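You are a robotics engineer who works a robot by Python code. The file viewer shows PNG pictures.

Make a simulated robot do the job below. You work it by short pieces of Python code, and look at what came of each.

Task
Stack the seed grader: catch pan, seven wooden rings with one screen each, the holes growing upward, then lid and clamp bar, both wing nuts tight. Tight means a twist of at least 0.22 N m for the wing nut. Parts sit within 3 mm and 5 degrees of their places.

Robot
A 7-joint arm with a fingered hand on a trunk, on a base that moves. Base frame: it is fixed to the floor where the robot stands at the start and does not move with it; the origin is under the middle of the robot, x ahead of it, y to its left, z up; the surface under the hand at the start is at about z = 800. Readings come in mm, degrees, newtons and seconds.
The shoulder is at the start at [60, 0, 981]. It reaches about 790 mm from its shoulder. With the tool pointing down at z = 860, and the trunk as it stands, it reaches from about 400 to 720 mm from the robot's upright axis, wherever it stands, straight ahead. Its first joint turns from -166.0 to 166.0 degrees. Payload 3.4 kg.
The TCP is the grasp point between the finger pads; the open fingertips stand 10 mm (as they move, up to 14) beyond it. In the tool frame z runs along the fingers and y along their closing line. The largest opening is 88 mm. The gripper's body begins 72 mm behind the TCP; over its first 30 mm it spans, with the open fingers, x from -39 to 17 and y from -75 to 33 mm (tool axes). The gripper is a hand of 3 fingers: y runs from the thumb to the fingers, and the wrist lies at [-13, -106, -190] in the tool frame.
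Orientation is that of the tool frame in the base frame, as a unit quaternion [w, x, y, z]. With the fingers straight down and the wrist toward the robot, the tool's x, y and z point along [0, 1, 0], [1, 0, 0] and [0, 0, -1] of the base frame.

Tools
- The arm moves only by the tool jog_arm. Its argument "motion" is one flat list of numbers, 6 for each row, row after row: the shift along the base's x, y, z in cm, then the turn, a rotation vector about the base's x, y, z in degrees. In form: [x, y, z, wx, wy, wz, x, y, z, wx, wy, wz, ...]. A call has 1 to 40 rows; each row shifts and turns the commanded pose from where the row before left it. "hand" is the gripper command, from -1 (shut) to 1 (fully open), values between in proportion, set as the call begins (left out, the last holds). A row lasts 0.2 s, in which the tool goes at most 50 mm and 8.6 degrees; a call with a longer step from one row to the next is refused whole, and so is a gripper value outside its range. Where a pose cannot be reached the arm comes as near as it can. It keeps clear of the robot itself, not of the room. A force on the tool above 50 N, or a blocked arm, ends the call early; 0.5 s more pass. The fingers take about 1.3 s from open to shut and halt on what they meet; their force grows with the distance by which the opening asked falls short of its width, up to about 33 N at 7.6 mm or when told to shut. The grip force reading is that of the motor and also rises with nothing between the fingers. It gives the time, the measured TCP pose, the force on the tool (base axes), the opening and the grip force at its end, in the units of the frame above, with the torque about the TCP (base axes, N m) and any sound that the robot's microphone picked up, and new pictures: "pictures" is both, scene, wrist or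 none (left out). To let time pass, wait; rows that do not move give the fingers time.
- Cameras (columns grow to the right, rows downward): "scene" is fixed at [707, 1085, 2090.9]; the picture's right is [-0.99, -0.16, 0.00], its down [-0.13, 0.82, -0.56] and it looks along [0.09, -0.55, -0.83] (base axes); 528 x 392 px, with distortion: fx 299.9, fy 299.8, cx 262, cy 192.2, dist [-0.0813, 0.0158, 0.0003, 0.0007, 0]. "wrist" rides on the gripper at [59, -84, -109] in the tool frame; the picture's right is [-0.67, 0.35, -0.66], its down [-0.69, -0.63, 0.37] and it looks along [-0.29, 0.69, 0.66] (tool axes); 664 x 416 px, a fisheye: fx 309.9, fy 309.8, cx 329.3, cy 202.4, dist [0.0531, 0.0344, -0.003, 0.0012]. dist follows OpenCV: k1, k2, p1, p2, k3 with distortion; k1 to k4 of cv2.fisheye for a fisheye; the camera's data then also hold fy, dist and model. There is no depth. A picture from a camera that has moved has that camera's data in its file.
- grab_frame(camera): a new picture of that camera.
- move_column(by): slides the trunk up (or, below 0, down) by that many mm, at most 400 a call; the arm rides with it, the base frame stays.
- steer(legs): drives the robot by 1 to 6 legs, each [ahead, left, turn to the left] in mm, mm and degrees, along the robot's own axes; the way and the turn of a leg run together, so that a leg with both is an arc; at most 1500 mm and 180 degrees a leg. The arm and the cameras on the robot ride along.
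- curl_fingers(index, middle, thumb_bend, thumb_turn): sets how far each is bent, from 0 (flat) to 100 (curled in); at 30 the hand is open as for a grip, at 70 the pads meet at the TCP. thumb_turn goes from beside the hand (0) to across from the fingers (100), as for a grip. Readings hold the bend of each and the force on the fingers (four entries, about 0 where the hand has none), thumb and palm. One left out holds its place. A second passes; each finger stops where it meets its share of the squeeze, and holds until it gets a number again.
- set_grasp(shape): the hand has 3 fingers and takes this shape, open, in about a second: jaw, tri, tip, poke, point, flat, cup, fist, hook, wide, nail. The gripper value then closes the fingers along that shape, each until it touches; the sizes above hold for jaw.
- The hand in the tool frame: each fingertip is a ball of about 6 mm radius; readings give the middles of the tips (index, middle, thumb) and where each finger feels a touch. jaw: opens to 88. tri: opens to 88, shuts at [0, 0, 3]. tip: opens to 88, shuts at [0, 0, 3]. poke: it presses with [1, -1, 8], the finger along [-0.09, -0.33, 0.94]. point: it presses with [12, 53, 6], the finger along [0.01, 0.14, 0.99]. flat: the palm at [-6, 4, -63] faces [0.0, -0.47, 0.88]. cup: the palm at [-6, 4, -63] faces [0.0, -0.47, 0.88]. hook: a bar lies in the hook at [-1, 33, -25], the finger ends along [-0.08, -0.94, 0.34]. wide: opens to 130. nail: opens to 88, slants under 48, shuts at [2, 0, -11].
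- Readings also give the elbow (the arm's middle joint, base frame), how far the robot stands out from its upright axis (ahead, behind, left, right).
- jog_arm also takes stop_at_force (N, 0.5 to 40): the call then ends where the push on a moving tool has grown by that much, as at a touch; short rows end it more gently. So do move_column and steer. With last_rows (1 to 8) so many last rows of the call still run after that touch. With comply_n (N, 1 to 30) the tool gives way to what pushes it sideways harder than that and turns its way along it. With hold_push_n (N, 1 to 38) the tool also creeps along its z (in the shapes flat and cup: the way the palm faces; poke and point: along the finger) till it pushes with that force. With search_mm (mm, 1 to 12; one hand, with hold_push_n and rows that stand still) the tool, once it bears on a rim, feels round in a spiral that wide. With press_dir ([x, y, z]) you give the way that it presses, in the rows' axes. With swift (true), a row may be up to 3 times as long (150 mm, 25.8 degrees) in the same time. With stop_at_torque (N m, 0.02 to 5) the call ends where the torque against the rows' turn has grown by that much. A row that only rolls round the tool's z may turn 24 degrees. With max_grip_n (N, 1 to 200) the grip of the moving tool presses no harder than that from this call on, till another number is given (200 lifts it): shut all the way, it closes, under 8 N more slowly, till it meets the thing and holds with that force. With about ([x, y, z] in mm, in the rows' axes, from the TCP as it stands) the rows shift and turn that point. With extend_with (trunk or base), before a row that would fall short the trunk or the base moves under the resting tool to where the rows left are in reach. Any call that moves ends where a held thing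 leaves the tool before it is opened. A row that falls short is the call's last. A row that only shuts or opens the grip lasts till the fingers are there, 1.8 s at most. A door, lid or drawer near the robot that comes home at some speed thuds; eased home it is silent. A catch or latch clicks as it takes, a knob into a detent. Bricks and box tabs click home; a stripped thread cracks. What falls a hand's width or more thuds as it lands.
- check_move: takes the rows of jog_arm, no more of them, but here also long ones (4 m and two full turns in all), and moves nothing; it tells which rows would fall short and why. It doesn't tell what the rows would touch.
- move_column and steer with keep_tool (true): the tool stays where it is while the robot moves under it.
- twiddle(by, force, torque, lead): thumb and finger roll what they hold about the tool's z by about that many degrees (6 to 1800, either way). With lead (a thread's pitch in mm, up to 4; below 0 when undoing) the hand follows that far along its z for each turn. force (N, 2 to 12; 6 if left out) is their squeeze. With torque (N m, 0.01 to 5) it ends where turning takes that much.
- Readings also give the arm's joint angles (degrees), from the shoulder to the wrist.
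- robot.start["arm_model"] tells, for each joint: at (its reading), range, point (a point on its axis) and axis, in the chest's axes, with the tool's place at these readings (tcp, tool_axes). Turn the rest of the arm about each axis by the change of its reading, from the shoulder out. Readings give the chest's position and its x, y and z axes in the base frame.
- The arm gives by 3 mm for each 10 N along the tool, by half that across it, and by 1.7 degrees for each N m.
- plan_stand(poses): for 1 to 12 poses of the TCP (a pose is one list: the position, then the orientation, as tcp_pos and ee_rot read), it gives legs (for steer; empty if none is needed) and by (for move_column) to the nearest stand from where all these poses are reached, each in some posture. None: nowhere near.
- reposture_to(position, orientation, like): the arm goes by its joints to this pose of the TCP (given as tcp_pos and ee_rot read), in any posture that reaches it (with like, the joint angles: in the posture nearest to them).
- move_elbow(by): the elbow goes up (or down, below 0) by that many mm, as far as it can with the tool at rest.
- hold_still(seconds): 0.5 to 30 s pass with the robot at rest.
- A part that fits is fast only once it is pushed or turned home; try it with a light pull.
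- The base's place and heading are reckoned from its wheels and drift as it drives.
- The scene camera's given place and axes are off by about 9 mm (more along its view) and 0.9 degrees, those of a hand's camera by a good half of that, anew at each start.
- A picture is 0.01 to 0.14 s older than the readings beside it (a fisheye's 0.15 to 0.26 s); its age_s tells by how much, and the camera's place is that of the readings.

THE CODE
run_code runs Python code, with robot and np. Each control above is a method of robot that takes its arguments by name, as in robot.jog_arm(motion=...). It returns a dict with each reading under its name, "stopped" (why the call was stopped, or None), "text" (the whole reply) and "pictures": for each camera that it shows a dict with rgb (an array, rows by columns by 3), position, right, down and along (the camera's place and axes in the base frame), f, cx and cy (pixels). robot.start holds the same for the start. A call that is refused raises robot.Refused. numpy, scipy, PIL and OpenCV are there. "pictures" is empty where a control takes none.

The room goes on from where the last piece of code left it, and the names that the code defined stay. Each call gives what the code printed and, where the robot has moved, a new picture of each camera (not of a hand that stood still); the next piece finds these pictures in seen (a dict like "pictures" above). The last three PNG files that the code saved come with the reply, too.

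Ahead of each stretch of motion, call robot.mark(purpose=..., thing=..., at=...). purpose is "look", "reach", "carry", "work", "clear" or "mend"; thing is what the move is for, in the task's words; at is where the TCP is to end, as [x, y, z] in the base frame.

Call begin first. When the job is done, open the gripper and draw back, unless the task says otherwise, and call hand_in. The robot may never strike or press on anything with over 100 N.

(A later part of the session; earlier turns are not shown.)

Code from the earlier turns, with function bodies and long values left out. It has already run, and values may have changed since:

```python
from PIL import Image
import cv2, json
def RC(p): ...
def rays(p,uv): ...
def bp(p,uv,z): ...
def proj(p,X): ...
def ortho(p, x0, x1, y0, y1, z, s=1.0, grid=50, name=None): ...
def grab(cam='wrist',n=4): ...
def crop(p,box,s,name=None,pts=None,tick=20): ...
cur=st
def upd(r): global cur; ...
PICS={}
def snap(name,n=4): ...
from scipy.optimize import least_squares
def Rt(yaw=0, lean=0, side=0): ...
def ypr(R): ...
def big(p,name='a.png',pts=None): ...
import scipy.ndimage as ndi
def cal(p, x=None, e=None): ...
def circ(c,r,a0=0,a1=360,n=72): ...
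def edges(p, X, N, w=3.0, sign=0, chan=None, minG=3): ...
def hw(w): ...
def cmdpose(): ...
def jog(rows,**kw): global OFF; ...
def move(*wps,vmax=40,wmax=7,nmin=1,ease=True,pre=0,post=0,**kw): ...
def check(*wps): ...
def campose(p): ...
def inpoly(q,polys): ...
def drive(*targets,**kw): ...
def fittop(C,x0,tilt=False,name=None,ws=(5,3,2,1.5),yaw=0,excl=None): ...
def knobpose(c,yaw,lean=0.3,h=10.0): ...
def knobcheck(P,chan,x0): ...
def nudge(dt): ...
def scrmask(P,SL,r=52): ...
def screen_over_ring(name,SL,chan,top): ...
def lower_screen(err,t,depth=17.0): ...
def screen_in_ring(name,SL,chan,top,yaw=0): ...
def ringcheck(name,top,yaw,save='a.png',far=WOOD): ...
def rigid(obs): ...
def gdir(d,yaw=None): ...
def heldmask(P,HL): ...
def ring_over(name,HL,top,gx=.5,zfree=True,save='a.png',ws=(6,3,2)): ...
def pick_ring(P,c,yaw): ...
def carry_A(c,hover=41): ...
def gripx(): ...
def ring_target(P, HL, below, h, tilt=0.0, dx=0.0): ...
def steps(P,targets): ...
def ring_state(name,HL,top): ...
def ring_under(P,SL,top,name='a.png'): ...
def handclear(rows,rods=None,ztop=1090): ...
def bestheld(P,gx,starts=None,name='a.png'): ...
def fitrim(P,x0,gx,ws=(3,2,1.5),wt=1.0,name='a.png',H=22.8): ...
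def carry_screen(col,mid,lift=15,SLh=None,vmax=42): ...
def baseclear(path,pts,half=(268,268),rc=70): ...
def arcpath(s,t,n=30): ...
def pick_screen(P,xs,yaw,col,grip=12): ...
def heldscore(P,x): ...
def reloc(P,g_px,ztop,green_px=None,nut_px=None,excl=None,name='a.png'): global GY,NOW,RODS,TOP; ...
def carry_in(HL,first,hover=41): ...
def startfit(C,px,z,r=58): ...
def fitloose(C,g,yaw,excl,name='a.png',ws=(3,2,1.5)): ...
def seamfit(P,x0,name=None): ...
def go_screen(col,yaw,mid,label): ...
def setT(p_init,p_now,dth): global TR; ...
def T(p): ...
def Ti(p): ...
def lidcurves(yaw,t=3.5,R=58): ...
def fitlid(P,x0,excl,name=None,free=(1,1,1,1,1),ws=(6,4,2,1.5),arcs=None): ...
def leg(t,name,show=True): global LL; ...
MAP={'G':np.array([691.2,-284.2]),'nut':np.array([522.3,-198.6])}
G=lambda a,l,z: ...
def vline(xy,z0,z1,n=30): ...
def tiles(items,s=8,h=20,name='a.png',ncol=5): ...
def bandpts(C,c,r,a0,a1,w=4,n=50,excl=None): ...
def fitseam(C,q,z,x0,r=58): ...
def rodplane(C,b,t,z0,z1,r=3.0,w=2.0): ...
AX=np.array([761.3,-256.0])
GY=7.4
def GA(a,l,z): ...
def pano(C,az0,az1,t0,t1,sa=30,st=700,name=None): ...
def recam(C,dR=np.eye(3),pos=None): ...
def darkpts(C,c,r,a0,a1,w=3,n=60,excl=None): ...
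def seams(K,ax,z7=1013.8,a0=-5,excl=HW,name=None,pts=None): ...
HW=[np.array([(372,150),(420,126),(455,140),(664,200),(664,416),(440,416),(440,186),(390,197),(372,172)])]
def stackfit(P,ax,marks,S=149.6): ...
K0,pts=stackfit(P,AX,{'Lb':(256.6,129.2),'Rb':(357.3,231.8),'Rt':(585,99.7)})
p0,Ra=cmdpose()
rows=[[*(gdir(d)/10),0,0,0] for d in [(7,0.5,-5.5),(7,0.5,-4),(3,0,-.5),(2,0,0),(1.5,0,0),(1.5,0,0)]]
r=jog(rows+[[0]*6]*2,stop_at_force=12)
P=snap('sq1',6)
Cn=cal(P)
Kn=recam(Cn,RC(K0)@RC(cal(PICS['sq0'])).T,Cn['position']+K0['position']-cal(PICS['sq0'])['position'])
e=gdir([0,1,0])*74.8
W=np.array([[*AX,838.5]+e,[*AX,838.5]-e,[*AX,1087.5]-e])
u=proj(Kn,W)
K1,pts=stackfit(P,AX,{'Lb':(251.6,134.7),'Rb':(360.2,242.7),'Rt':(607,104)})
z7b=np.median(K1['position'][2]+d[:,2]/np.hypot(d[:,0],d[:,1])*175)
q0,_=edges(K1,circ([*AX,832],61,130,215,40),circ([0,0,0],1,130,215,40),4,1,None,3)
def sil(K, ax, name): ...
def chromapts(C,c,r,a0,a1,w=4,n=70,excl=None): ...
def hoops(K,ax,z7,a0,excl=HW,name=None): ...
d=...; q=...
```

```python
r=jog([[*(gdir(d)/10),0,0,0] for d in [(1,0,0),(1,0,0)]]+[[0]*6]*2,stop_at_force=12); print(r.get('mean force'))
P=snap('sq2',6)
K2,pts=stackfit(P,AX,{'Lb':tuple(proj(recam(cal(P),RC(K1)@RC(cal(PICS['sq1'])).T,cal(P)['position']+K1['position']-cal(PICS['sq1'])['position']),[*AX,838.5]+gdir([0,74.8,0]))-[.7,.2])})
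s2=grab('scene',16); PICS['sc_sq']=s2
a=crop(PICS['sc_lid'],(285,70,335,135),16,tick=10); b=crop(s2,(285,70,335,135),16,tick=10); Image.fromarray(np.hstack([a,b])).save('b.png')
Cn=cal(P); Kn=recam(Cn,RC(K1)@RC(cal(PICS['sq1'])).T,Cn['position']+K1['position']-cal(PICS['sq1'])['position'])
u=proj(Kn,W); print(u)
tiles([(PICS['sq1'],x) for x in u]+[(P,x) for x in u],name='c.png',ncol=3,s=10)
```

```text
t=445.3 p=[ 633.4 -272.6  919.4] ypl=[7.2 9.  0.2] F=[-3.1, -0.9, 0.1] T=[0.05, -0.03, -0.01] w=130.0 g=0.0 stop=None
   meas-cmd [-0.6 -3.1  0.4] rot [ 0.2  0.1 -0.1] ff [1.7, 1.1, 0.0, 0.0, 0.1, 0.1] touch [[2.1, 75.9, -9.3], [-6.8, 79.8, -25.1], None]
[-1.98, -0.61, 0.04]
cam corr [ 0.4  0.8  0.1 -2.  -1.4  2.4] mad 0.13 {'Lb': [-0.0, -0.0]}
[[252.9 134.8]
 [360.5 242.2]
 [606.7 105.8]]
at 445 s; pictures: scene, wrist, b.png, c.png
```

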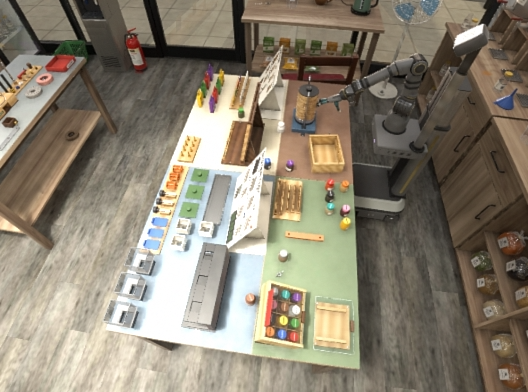

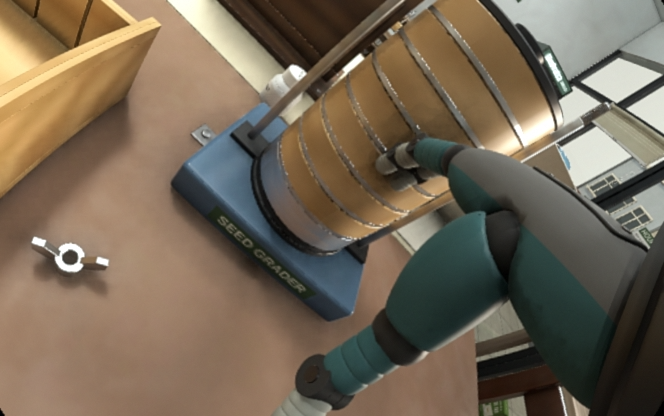

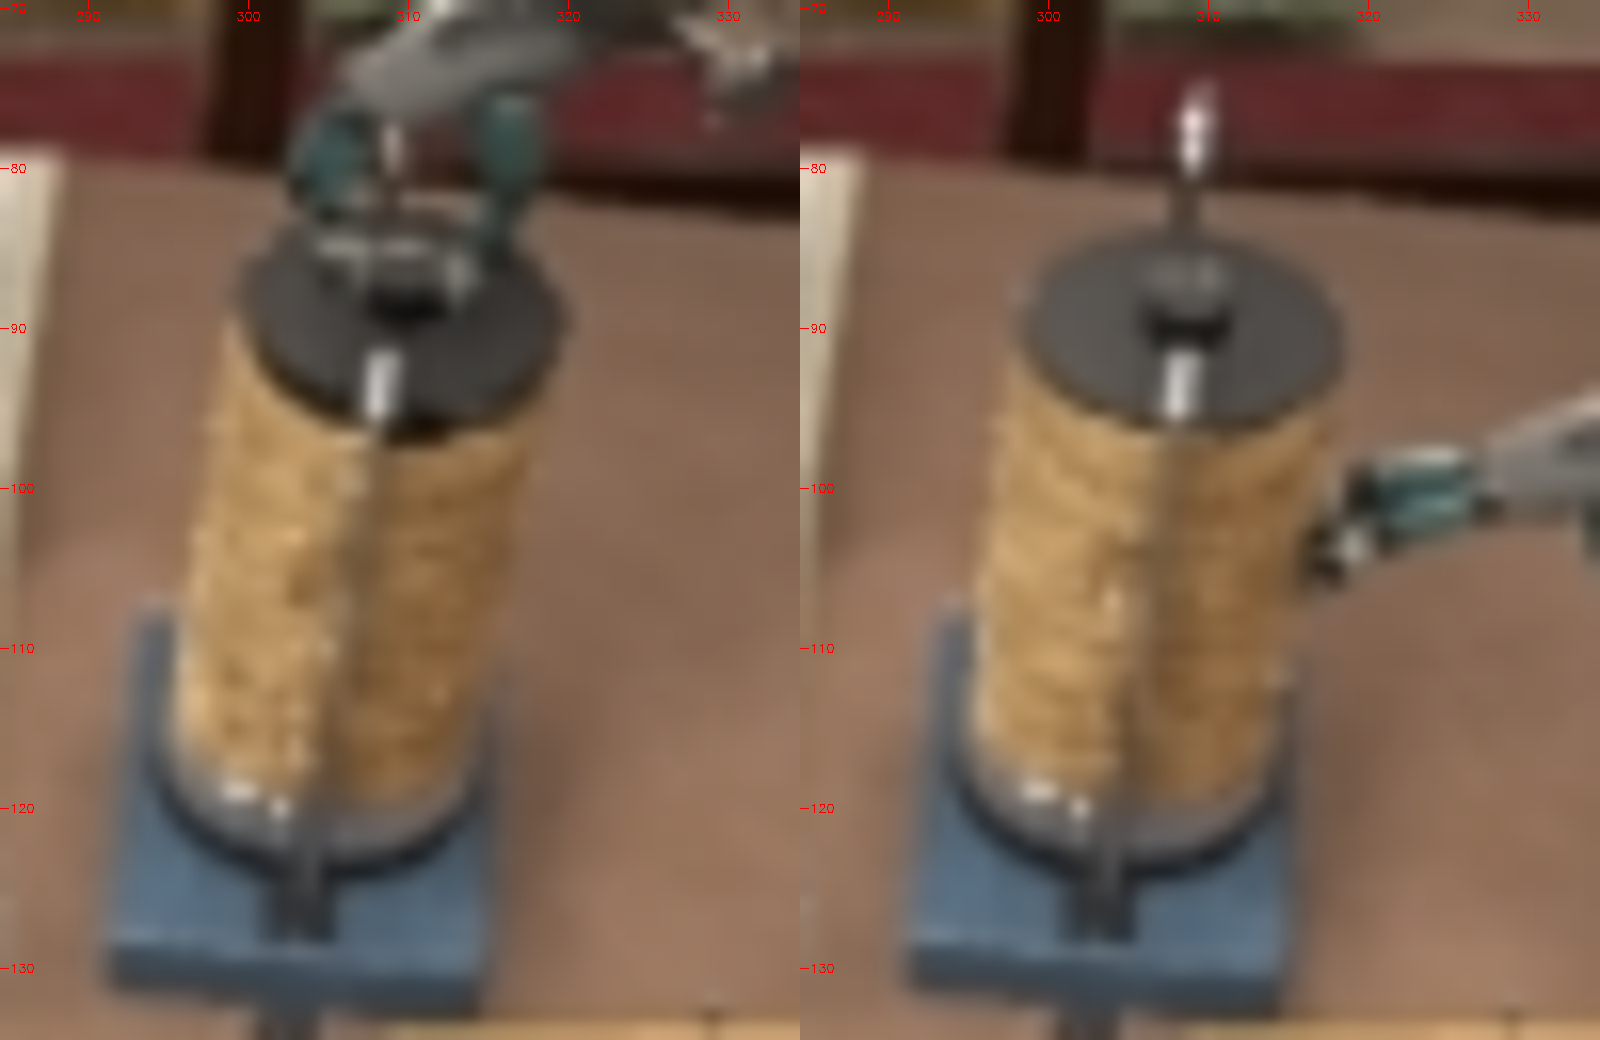

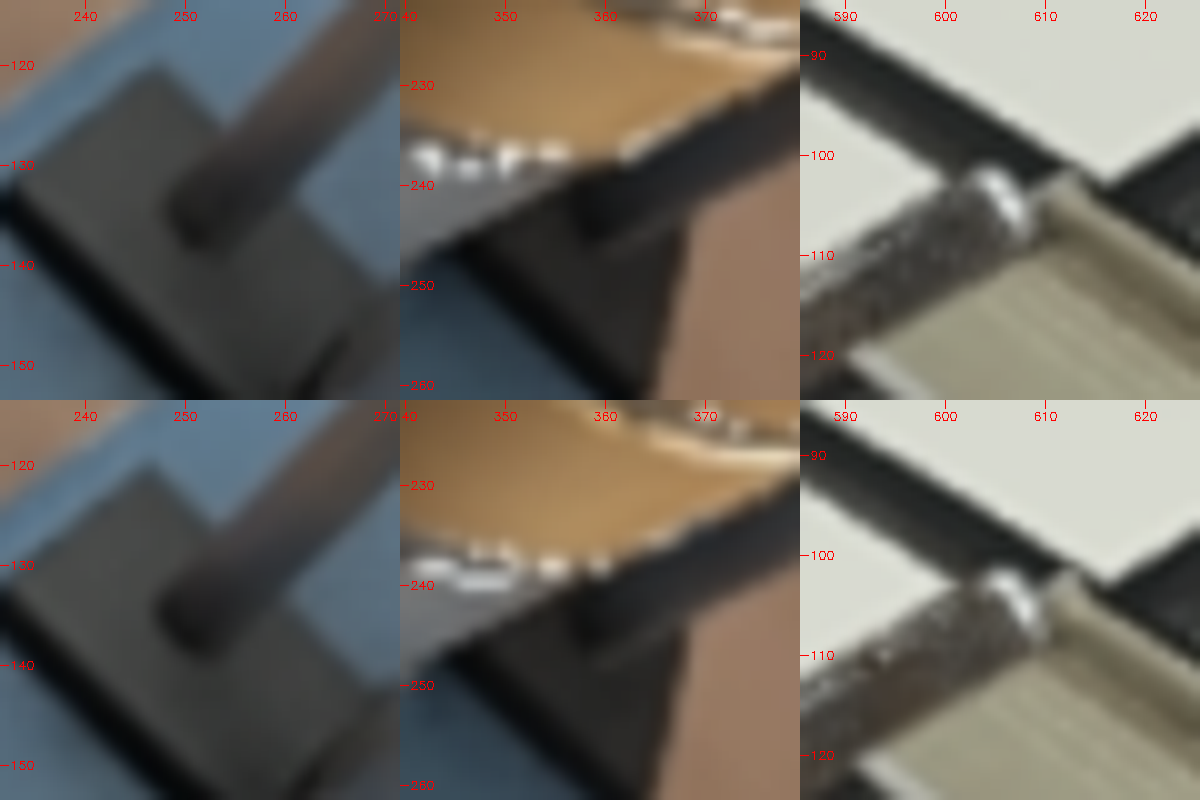

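```python
K2,pts=stackfit(P,AX,{'Lb':(250.9,135.1),'Rb':(360.3,243.4),'Rt':(608,104.5)})
print(K2['position']-K1['position'])
q=chromapts(K2,[*(AX-[3,1]),1018.],58.4,150,200,w=4); d=rays(K2,q); zz=np.median(K2['position'][2]+d[:,2]/np.hypot(d[:,0],d[:,1])*177); print('z',zz)
hoops(K2,AX,zz,-1.5)
q0,_=edges(K2,circ([*AX,832],61,130,215,40),circ([0,0,0],1,130,215,40),4,1,None,3)
print(np.hypot(*(bp(K2,q0,832)[:,:2]-AX).T)[::4].round(1))
# outline widths
def outline(K,ax,zs,a0=-2):
    c=np.array([*ax,0])+gdir([a0,0,0]); v=c-K['position']; v[2]=0; D=np.linalg.norm(v); az=np.arctan2(v[1],v[0]); h=np.arcsin(58/D); out=[]
    for z0,z1 in zs:
        r=[]
        for sg in (1,-1):
            u=np.array([np.cos(az+sg*h),np.sin(az+sg*h),0]); X=np.array([np.r_[K['position'][:2],z]+u*D*np.cos(h) for z in np.linspace(z0,z1,10)])
            n=np.cross([0,0,1],u)*sg; q,ok=edges(K,X,np.tile(n,(10,1)),2.5,0,None,3)
            d=rays(K,q) if len(q) else np.full((1,3),np.nan); r.append(np.median(np.arctan2(d[:,1],d[:,0])))
        Dd=58/np.sin((r[0]-r[1])/2); m=(r[0]+r[1])/2; cc=K['position'][:2]+Dd*np.array([np.cos(m),np.sin(m)])
        out.append((z0,gdir([*(cc-ax),0],-GY)[:2].round(1).tolist()))
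    print(out)
for K in (K0,K1,K2): outline(K,AX,[(850,866),(874,892),(1018,1030)])
# scene camera: sub-pixel centres
def cen(s,box,f):
    im=f(s['rgb'][box[1]:box[3],box[0]:box[2]].astype(float)); im=np.clip(im-np.median(im),0,None); yy,xx=np.mgrid[box[1]:box[3],box[0]:box[2]]; return np.array([(im*xx).sum(),(im*yy).sum()])/im.sum()
a=cen(s2,(306,75,313,81),lambda x:x[...,2]); b=cen(s2,(305,92,312,96),lambda x:x[...,2]); print(a,b)
im=s2['rgb'].astype(float); ch=im[...,0]-im[...,2]
for y in range(87,94):
    row=ch[y,294:324]; lo=row[8:12].mean(); 
    xs=np.arange(294,324); L_=np.interp((row[1]+lo)/2,row[1:9][::-1],xs[1:9][::-1]) ; R_=np.interp((row[-2]+lo)/2,row[20:29],xs[20:29]); print(y,round(L_,2),round(R_,2),round((L_+R_)/2,2))
sil(K2,AX,'a.png');
```

```text
cam corr [ 0.4  0.6 -0.5 -1.1  1.1  1.7] mad 0.15 {'Lb': [0.5, 0.2], 'Rb': [-0.2, -0.3], 'Rt': [0.2, 1.1]}
[ 1.6  0.2 -0.8]
z 1018.1579228188414
{6: [-1.8, 0.1], 5: [-0.5, 1.2], 4: [-0.9, 0.3], 3: [-1.4, 0.1], 2: [-2.6, 0.1], 1: [-3.7, 0.2]}
[60.7 60.4 60.4 60.4 60.5 60.5 60.6 60.7 60.5 61. ]
[(850, [-4.7, 0.3]), (874, [-6.3, -0.0]), (1018, [-2.5, -0.9])]
[(850, [-4.4, 0.6]), (874, [-4.9, 0.1]), (1018, [-4.2, -0.4])]
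[(850, [-4.1, 0.6]), (874, [-5.0, 0.2]), (1018, [-1.7, -0.4])]
[309.2  77.7] [308.2  93.6]
87 299.2 316.72 307.96
88 298.71 317.59 308.15
89 298.47 318.24 308.36
90 298.49 318.51 308.5
91 298.93 318.6 308.77
92 299.63 318.42 309.03
93 300.54 317.9 309.22
at 445 s; pictures: a.png
```

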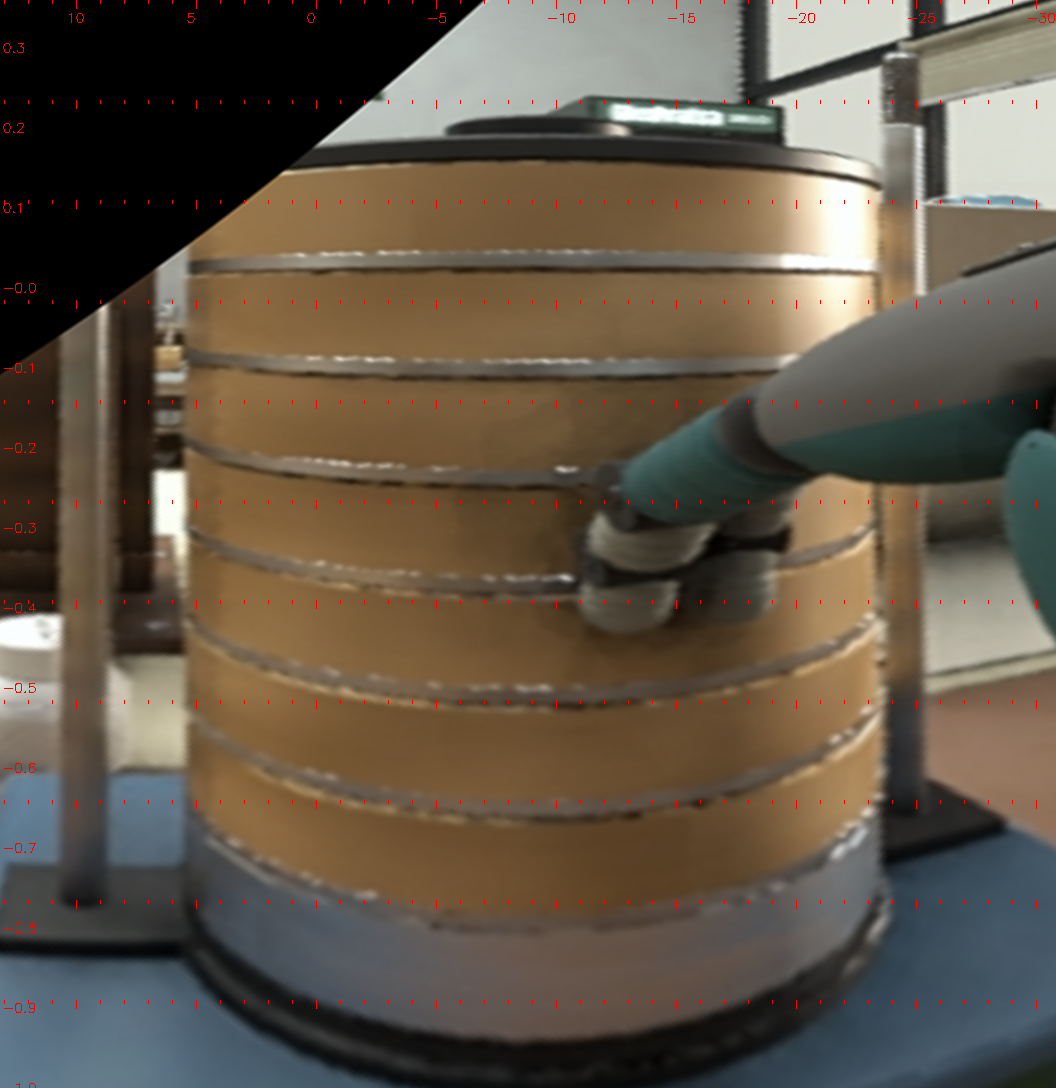

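```python
ks=['t5','pB_over','B6','B7','t3','p9']
ims=[]
for k in ks:
    im=PICS[k]['rgb'].copy(); cv2.putText(im,k,(5,25),0,0.9,(255,0,0),2); ims.append(im); print(k,cal(PICS[k])['position'],ypr(campose(PICS[k])[1]),PICS[k]['rd']['robot x, y, heading'])
Image.fromarray(np.vstack([np.hstack(ims[i:i+3]) for i in range(0,6,3)])).save('a.png')
crop(s2,(255,170,365,300),10,'b.png',tick=10)
print(MAP)
```

```text
t5 [ 332.9  605.6 1123.6] [8.3 8.1 0. ] [15.9, 470.7, 5.1]
pB_over [448.2 675.6 974.7] [-21.9   2.3  -0.2] [-38.6, 880.1, 6.1]
B6 [377.3 714.3 947.6] [-22.  12.   0.] [-38.6, 880.1, 6.1]
B7 [312.5 636.5 927.6] [10.  11.9  0.3] [18.6, 469.5, 5.2]
t3 [ 285.9  991.8 1122.3] [ 5.9  0.2 -0.3] [-38.6, 879.9, 6.1]
p9 [ 407.8  663.2 1104.4] [ 1.2 17.  -0. ] [115.7, 602.8, 0.8]
{'G': array([ 691.2, -284.2]), 'nut': array([ 522.3, -198.6])}
at 445 s; pictures: a.png, b.png
```

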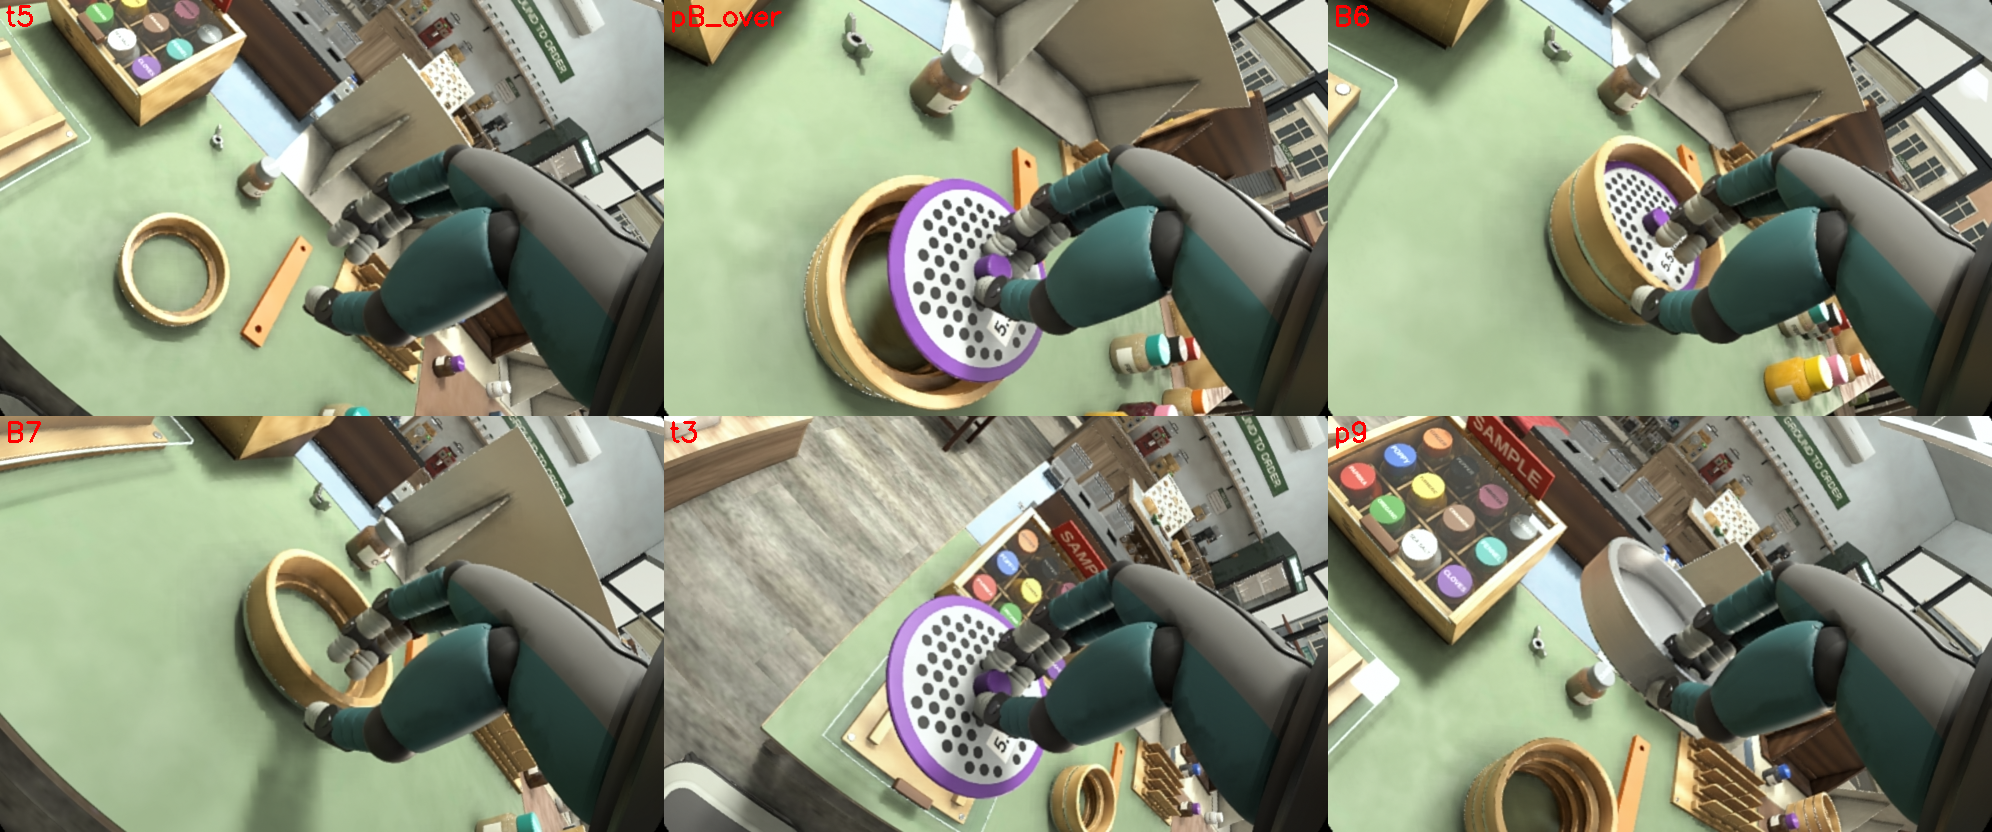

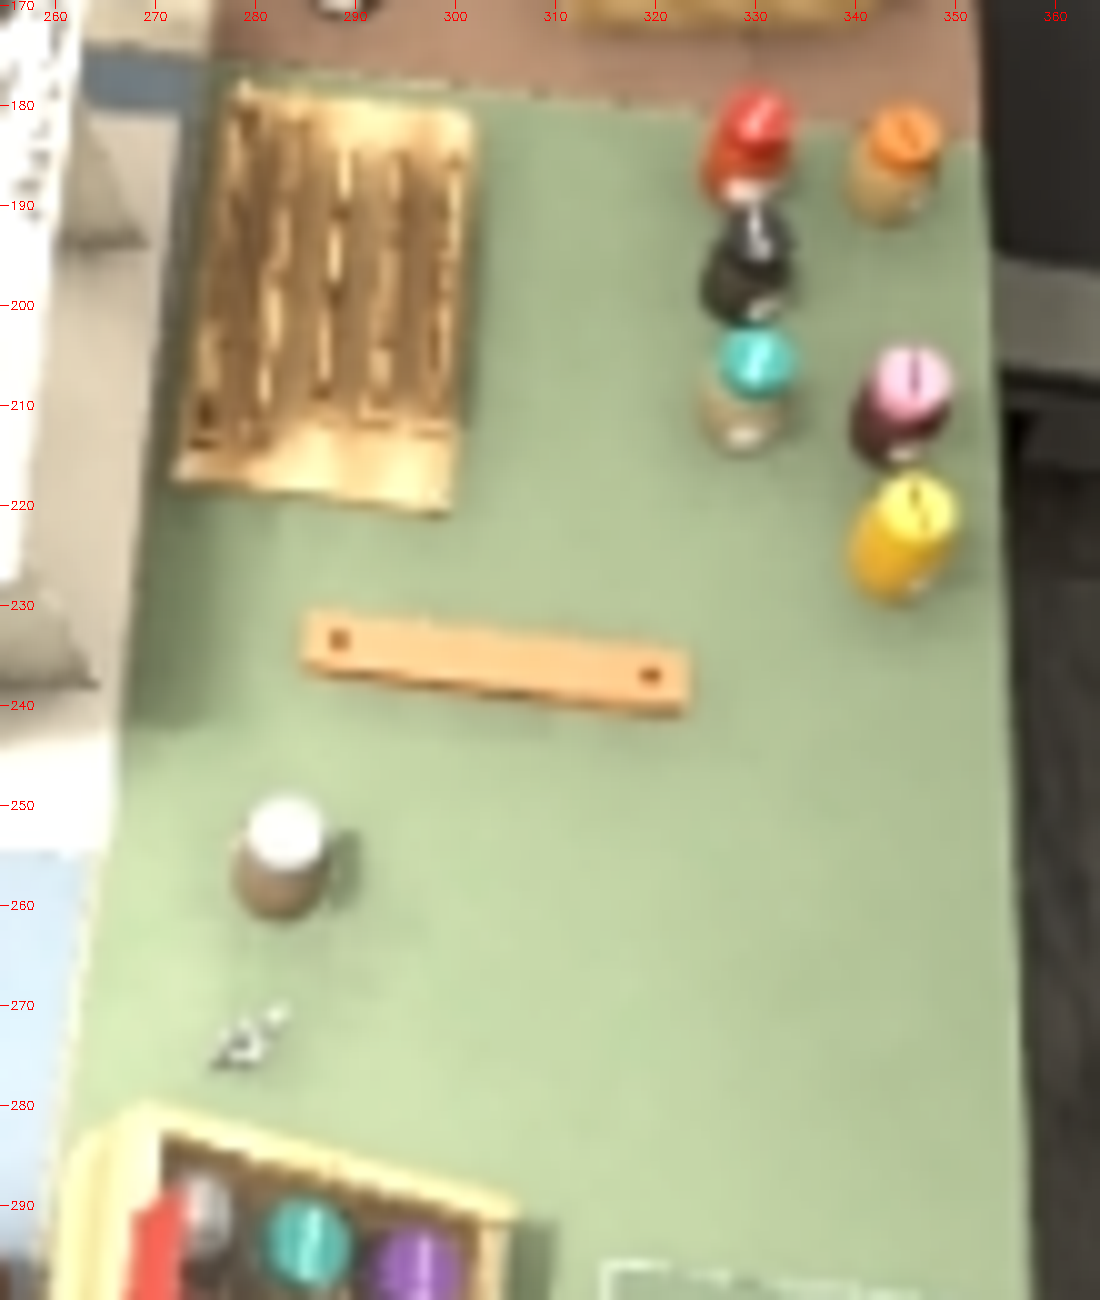

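```python
C5=cal(PICS['t5'])
c=bp(C5,[(280,290)],808); print(c)
ortho(C5,c[0]-110,c[0]+110,c[1]-50,c[1]+50,808,s=6,grid=20,name='a.png')
a=crop(PICS['t5'],(230,300,290,360),10,tick=10); b=crop(PICS['pB_over'],(335,135,395,195),10,tick=10); c_=crop(PICS['t5'],(275,225,335,285),10,tick=10)
Image.fromarray(np.hstack([a,c_,b])).save('b.png')
a=crop(PICS['sq1'],(25,225,125,290),8,tick=10); b=crop(PICS['sq0'],(45,205,145,270),8,tick=10)
c1=crop(PICS['B7'],(295,55,345,105),10.4,tick=10); c2=crop(PICS['pB_over'],(165,10,215,60),10.4,tick=10); c3=crop(PICS['p7'],(105,345,175,416),520/71,tick=10)
bot=np.hstack([c1,c2,c3[:520]]); bot=np.pad(bot,((0,0),(0,1600-bot.shape[1]),(0,0)))
Image.fromarray(np.vstack([np.hstack([a,b]),bot])).save('c.png')
```

```text
[574.8 489.4 808. ]
at 445 s; pictures: a.png, b.png, c.png
```

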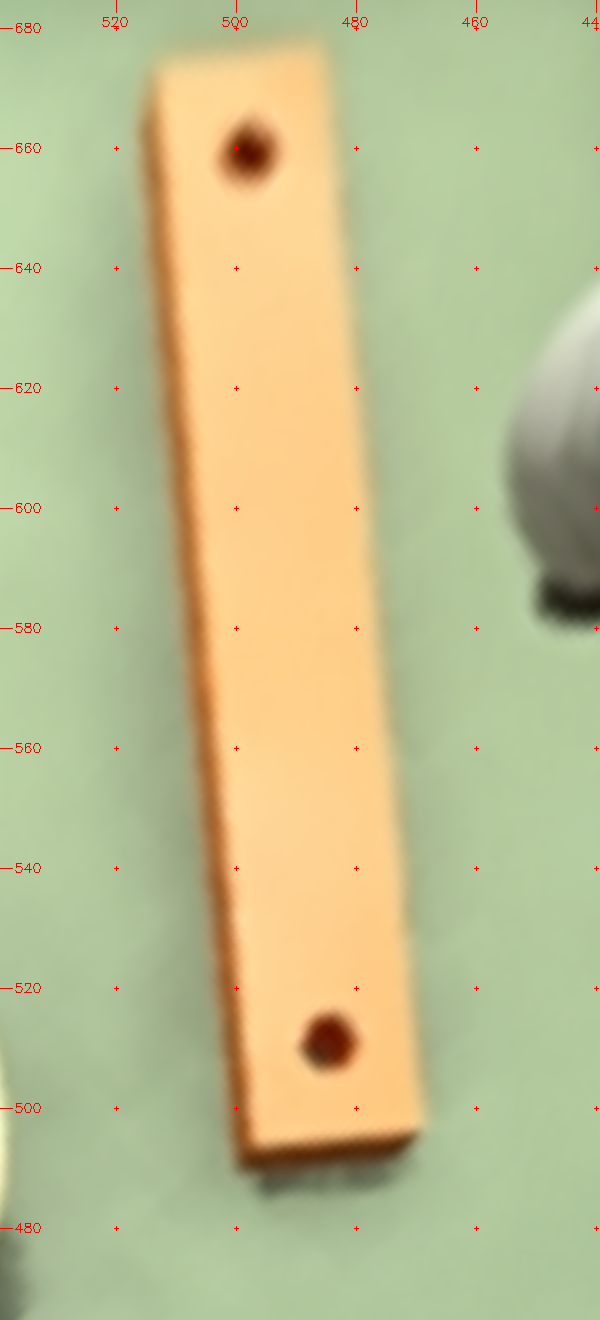

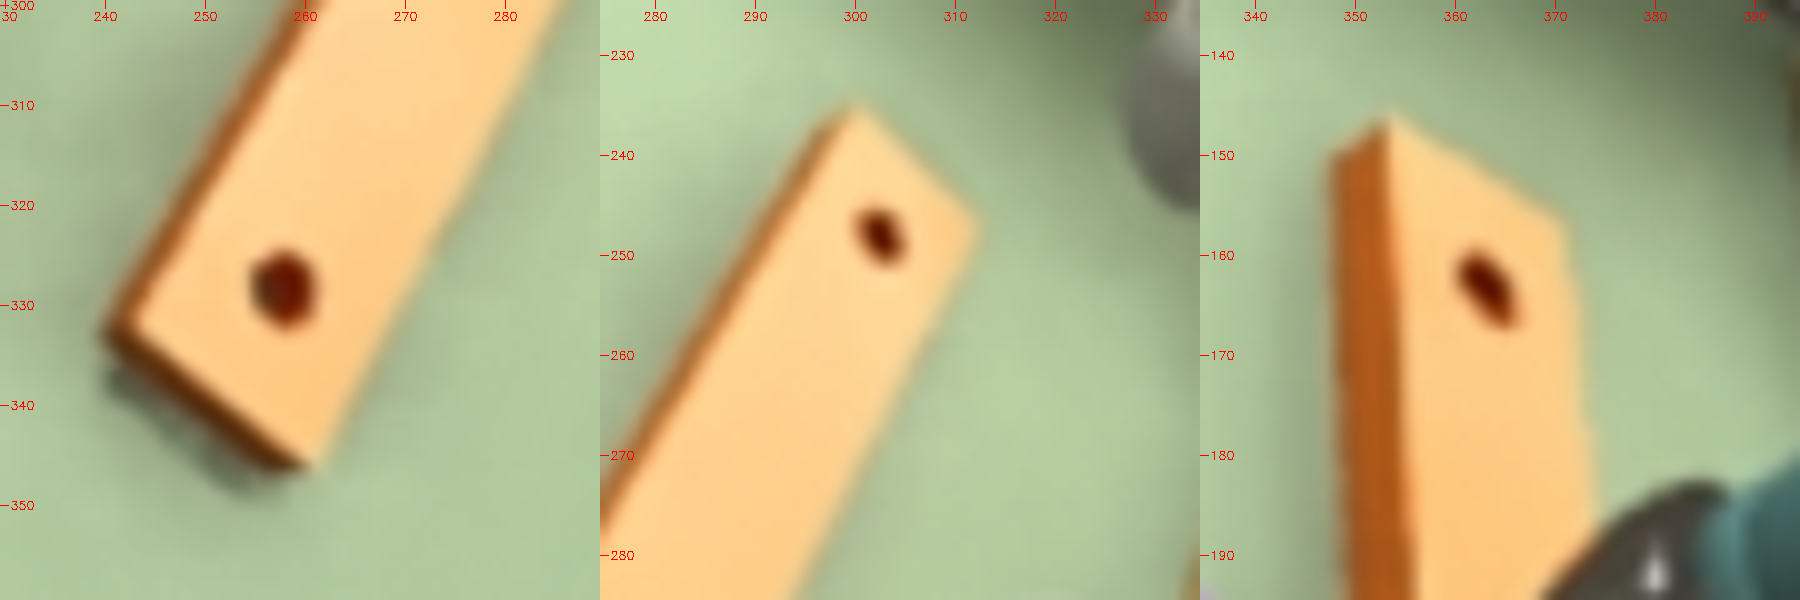

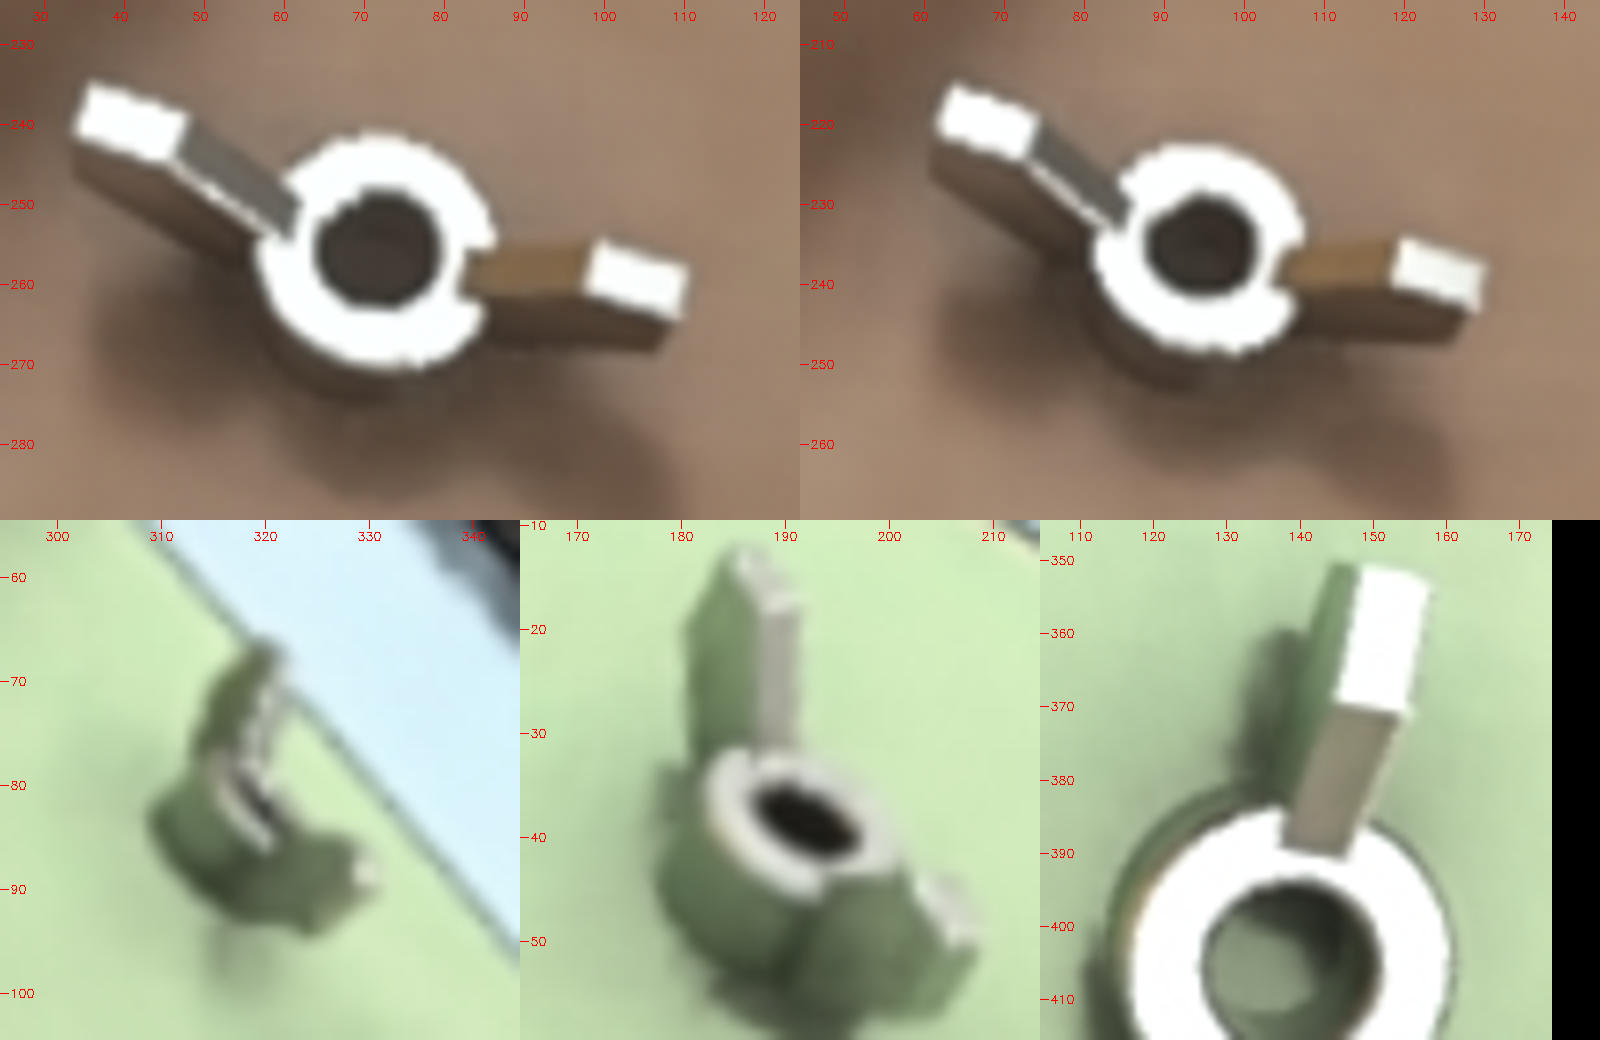

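```python
setT((670,-372),AX-gdir([5,0,0])[:2],GY-1.4)
bx,by,bh=cur['robot x, y, heading']; print('base in table frame',Ti((bx,by)),bh-TR[2])
print(robot.start['arm_model'])
def rel2now(stand,p,yaw,lean=0,side=0):
    # pose given in the table frame, seen from a stand -> the same pose relative to the base as it stands now
    x,y,h=stand; bx,by,bh=cur['robot x, y, heading']; d=gdir([p[0]-x,p[1]-y,0],bh-h)
    return (np.array([bx+d[0],by+d[1],p[2]]),Rt(yaw-h+bh,lean,side))
for st in [(100,100,1.4),(100,200,1.4),(70,100,16),(50,100,26)]:
    print(st)
    check(rel2now((0,0,0),(430,30,1010),40),rel2now(st,(603,431,900),91.4),rel2now(st,(603,431,810),91.4))
```

```text
base in table frame [  55.9 -424.8] 0.0
{'at': [-22.36, 12.1, -6.99, 37.54, -8.1, 94.55, 12.73], 'range': [[-164.0, 164.0], [-84.0, 118.0], [-147.0, 147.0], [2.0, 147.0], [-164.0, 164.0], [-115.0, 115.0], [-172.0, 172.0]], 'point': [[60.3, -0.6, -153.2], [60.4, -0.7, 0.3], [75.6, 5.5, 76.7], [143.3, 28.7, 247.8], [194.2, 45.2, 338.3], [348.2, 91.4, 475.3], [390.3, 91.5, 419.3]], 'axis': [[-0.0004, 0.0007, -1.0], [-0.3804, 0.9248, 0.0008], [0.1943, 0.0791, 0.9778], [-0.2675, 0.9632, -0.0247], [0.7291, 0.2191, 0.6484], [-0.176, 0.9755, -0.1317], [0.6015, 0.0007, -0.7989]], 'slides': [False, False, False, False, False, False, False], 'tcp': [454.0, 104.3, 285.4], 'tool_axes': [[-0.0001, 1.0, 0.0008], [1.0, 0.0001, -0.0004], [-0.0004, 0.0008, -1.0]]}
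(100, 100, 1.4)
every row is in reach
fingertips at the last pose, as now bent (base frame): [[614.0, 65.0, 822.0], [628.0, 68.0, 822.0], [633.0, -74.0, 823.0]]
(100, 200, 1.4)
every row is in reach
fingertips at the last pose, as now bent (base frame): [[622.0, -34.0, 823.0], [636.0, -32.0, 823.0], [641.0, -174.0, 824.0]]
(70, 100, 16)
every row is in reach
fingertips at the last pose, as now bent (base frame): [[739.0, -71.0, 822.0], [753.0, -72.0, 822.0], [723.0, -211.0, 823.0]]
(50, 100, 26)
every row is in reach
fingertips at the last pose, as now bent (base frame): [[802.0, -184.0, 822.0], [816.0, -188.0, 822.0], [762.0, -320.0, 823.0]]
at 445 s; pictures: scene, wrist
```

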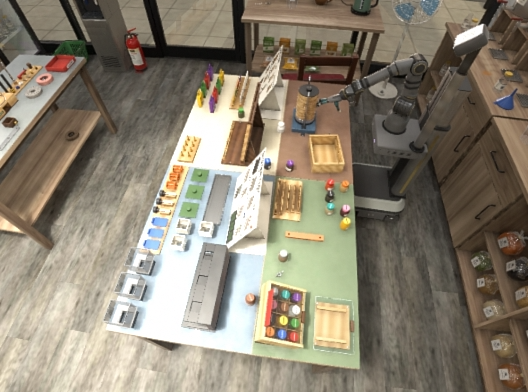

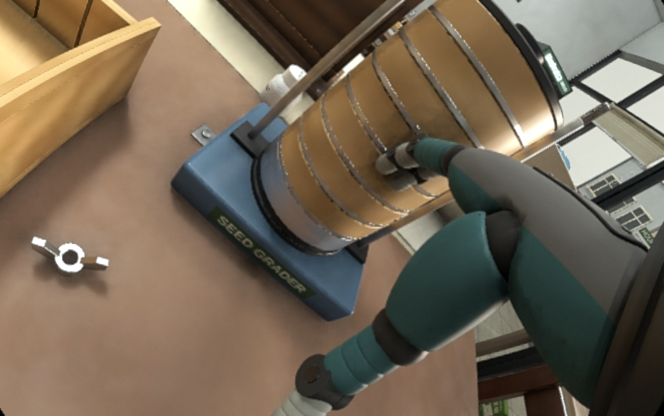

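```python
p0,Ra=cmdpose()
r=jog([[*(gdir((1.1,0,0))/10),0,0,0]]+[[0]*6],stop_at_force=12)
P=snap('sq3',4)
bx,by,bh=cur['robot x, y, heading']
tp=np.array([bx,by,0])+gdir([435,70,1010],bh)
robot.mark(purpose='clear',thing='wooden rings',at=[float(v) for v in tp])
p0,Ra=cmdpose()
r=move((p0+gdir([-22,0,6]),Ra),(tp,Rt(bh+42,0)),vmax=35,wmax=7,post=1,hand=hw(56))
print(r['joint angles'],r['elbow'])
P=snap('sq4',6); big(P)
s3=grab('scene',16); PICS['sc_sq3']=s3
im=s3['rgb'].astype(float); ch=im[...,0]-im[...,2]; xs=np.arange(294,324)
for y in (89,90,91):
    row=ch[y,294:324]; lo=row[8:12].mean()
    L_=np.interp((row[1]+lo)/2,row[1:9][::-1],xs[1:9][::-1]) ; R_=np.interp((row[-2]+lo)/2,row[20:29],xs[20:29]); print(y,round((L_+R_)/2,2))
```

```text
t=446.3 p=[ 634.8 -272.3  920.1] ypl=[7.2 9.1 0.2] F=[-2.9, -1.0, 1.1] T=[0.01, -0.1, -0.01] w=129.7 g=0.1 stop=None
   meas-cmd [-0.3 -2.9  1.1] rot [ 0.2 -0.1 -0.1] ff [1.6, 0.9, 0.0, 0.1, 0.0, 0.0] touch [[1.4, 75.5, -9.4], [-7.0, 77.7, -9.6], None]
t=448.8 p=[ 578.4 -257.9 1011.7] ypl=[47.7  0.   0.3] F=[-0.2, 0.2, 0.2] T=[-0.03, -0.04, 0.02] w=59.1 g=6.3 stop=None
   meas-cmd [ 1.3 -1.   1.2] rot [ 0.2  0.2 -0.3] ff [0.1, 0.0, 0.0, 0.0, 0.1, 0.0] touch None
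[-92.7, -43.2, -65.6, 110.8, -32.8, 53.6, -9.3] [266.9, -530.2, 1174.5]
89 308.03
90 308.33
91 308.55
at 449 s; pictures: scene, wrist, a.png
```

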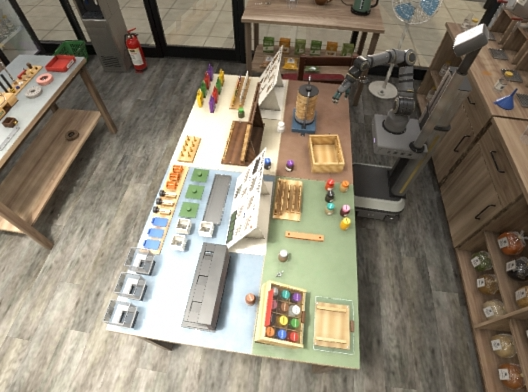

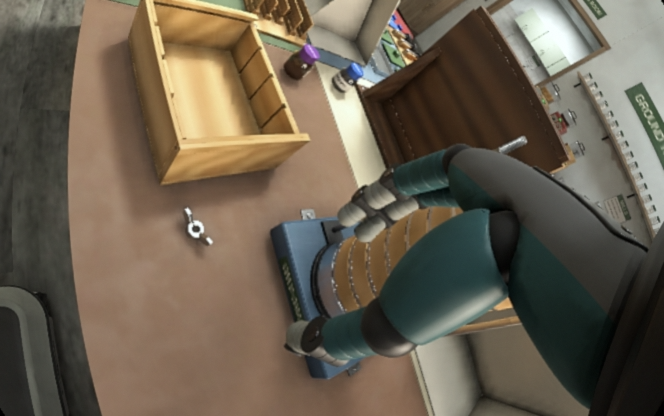

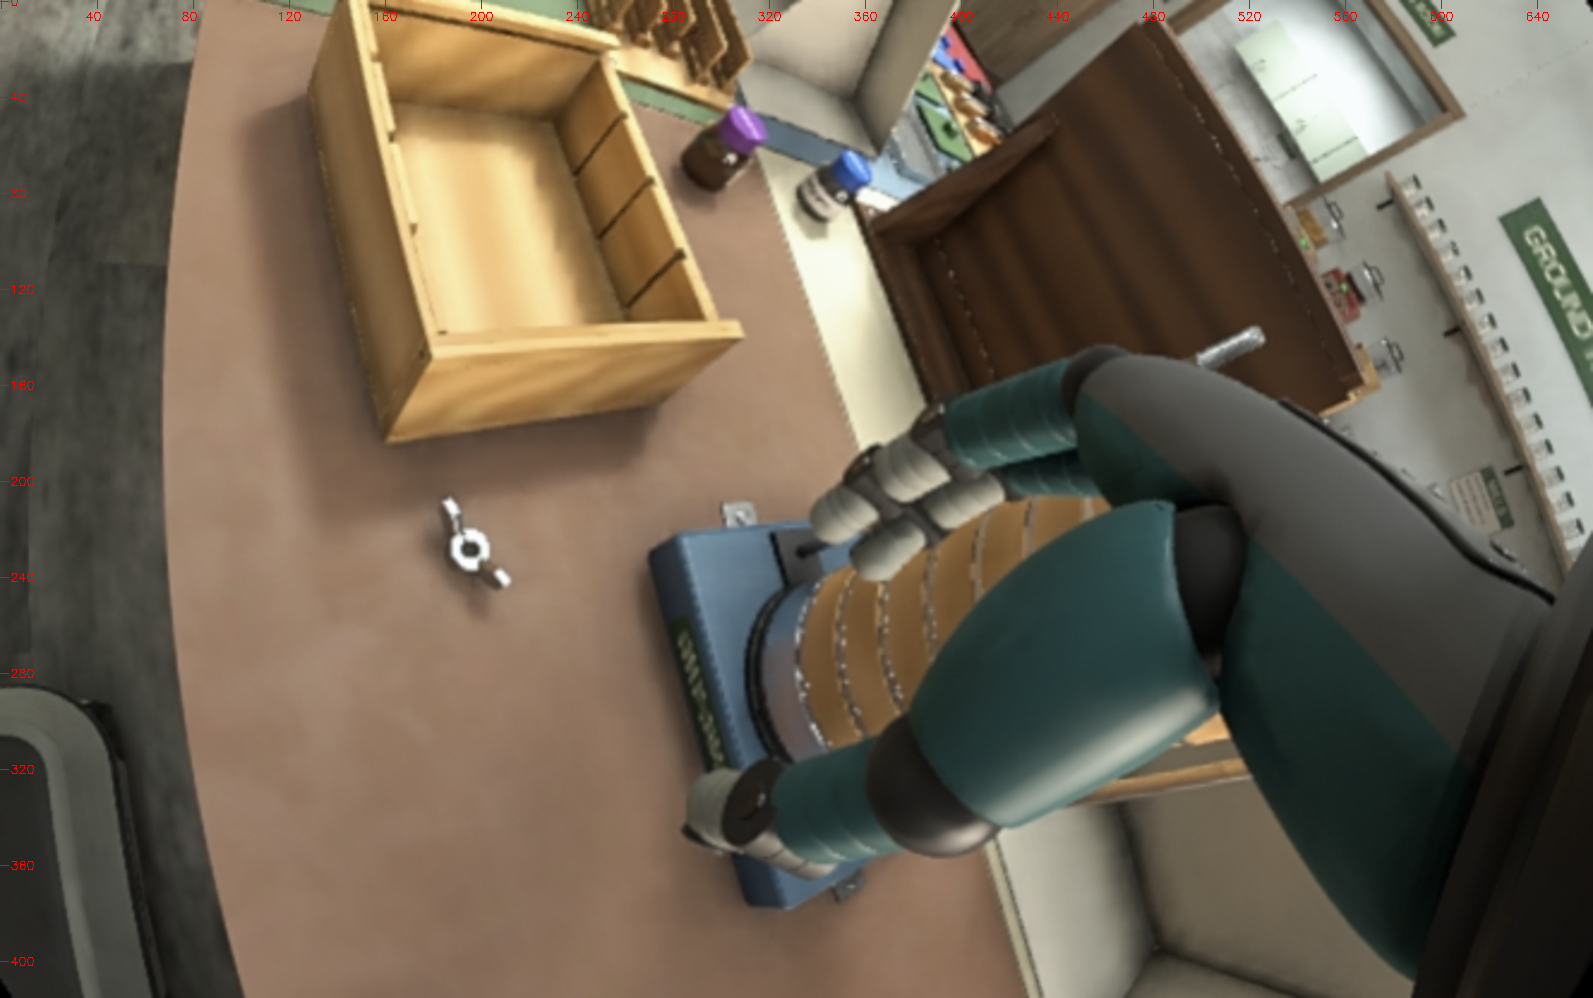

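```python
b=T((603,431)); robot.mark(purpose='reach',thing='clamp bar',at=[float(b[0]),float(b[1]),812])
r=drive(T((85,130,1.4)))
upd(robot.hold_still(seconds=0.5))
P=snap('bar0',6); big(P); print(cur['robot x, y, heading'])
```

```text
[[35.9, 554.4, 1.4]]
t=451.9 p=[ 541.2  329.1 1010.5] ypl=[49.9 -0.   0.1] F=[-0.2, 0.5, -0.8] T=[0.01, 0.04, -0.01] w=59.6 g=0.0 stop=None
   base [118.1, 194.5, 8.5] [493.0, 271.0, 265.0, 261.0] [-92.7, -43.2, -65.6, 110.8, -32.8, 53.6, -9.2]
[118.2, 194.0, 8.5]
at 452 s; pictures: scene, wrist, a.png
```

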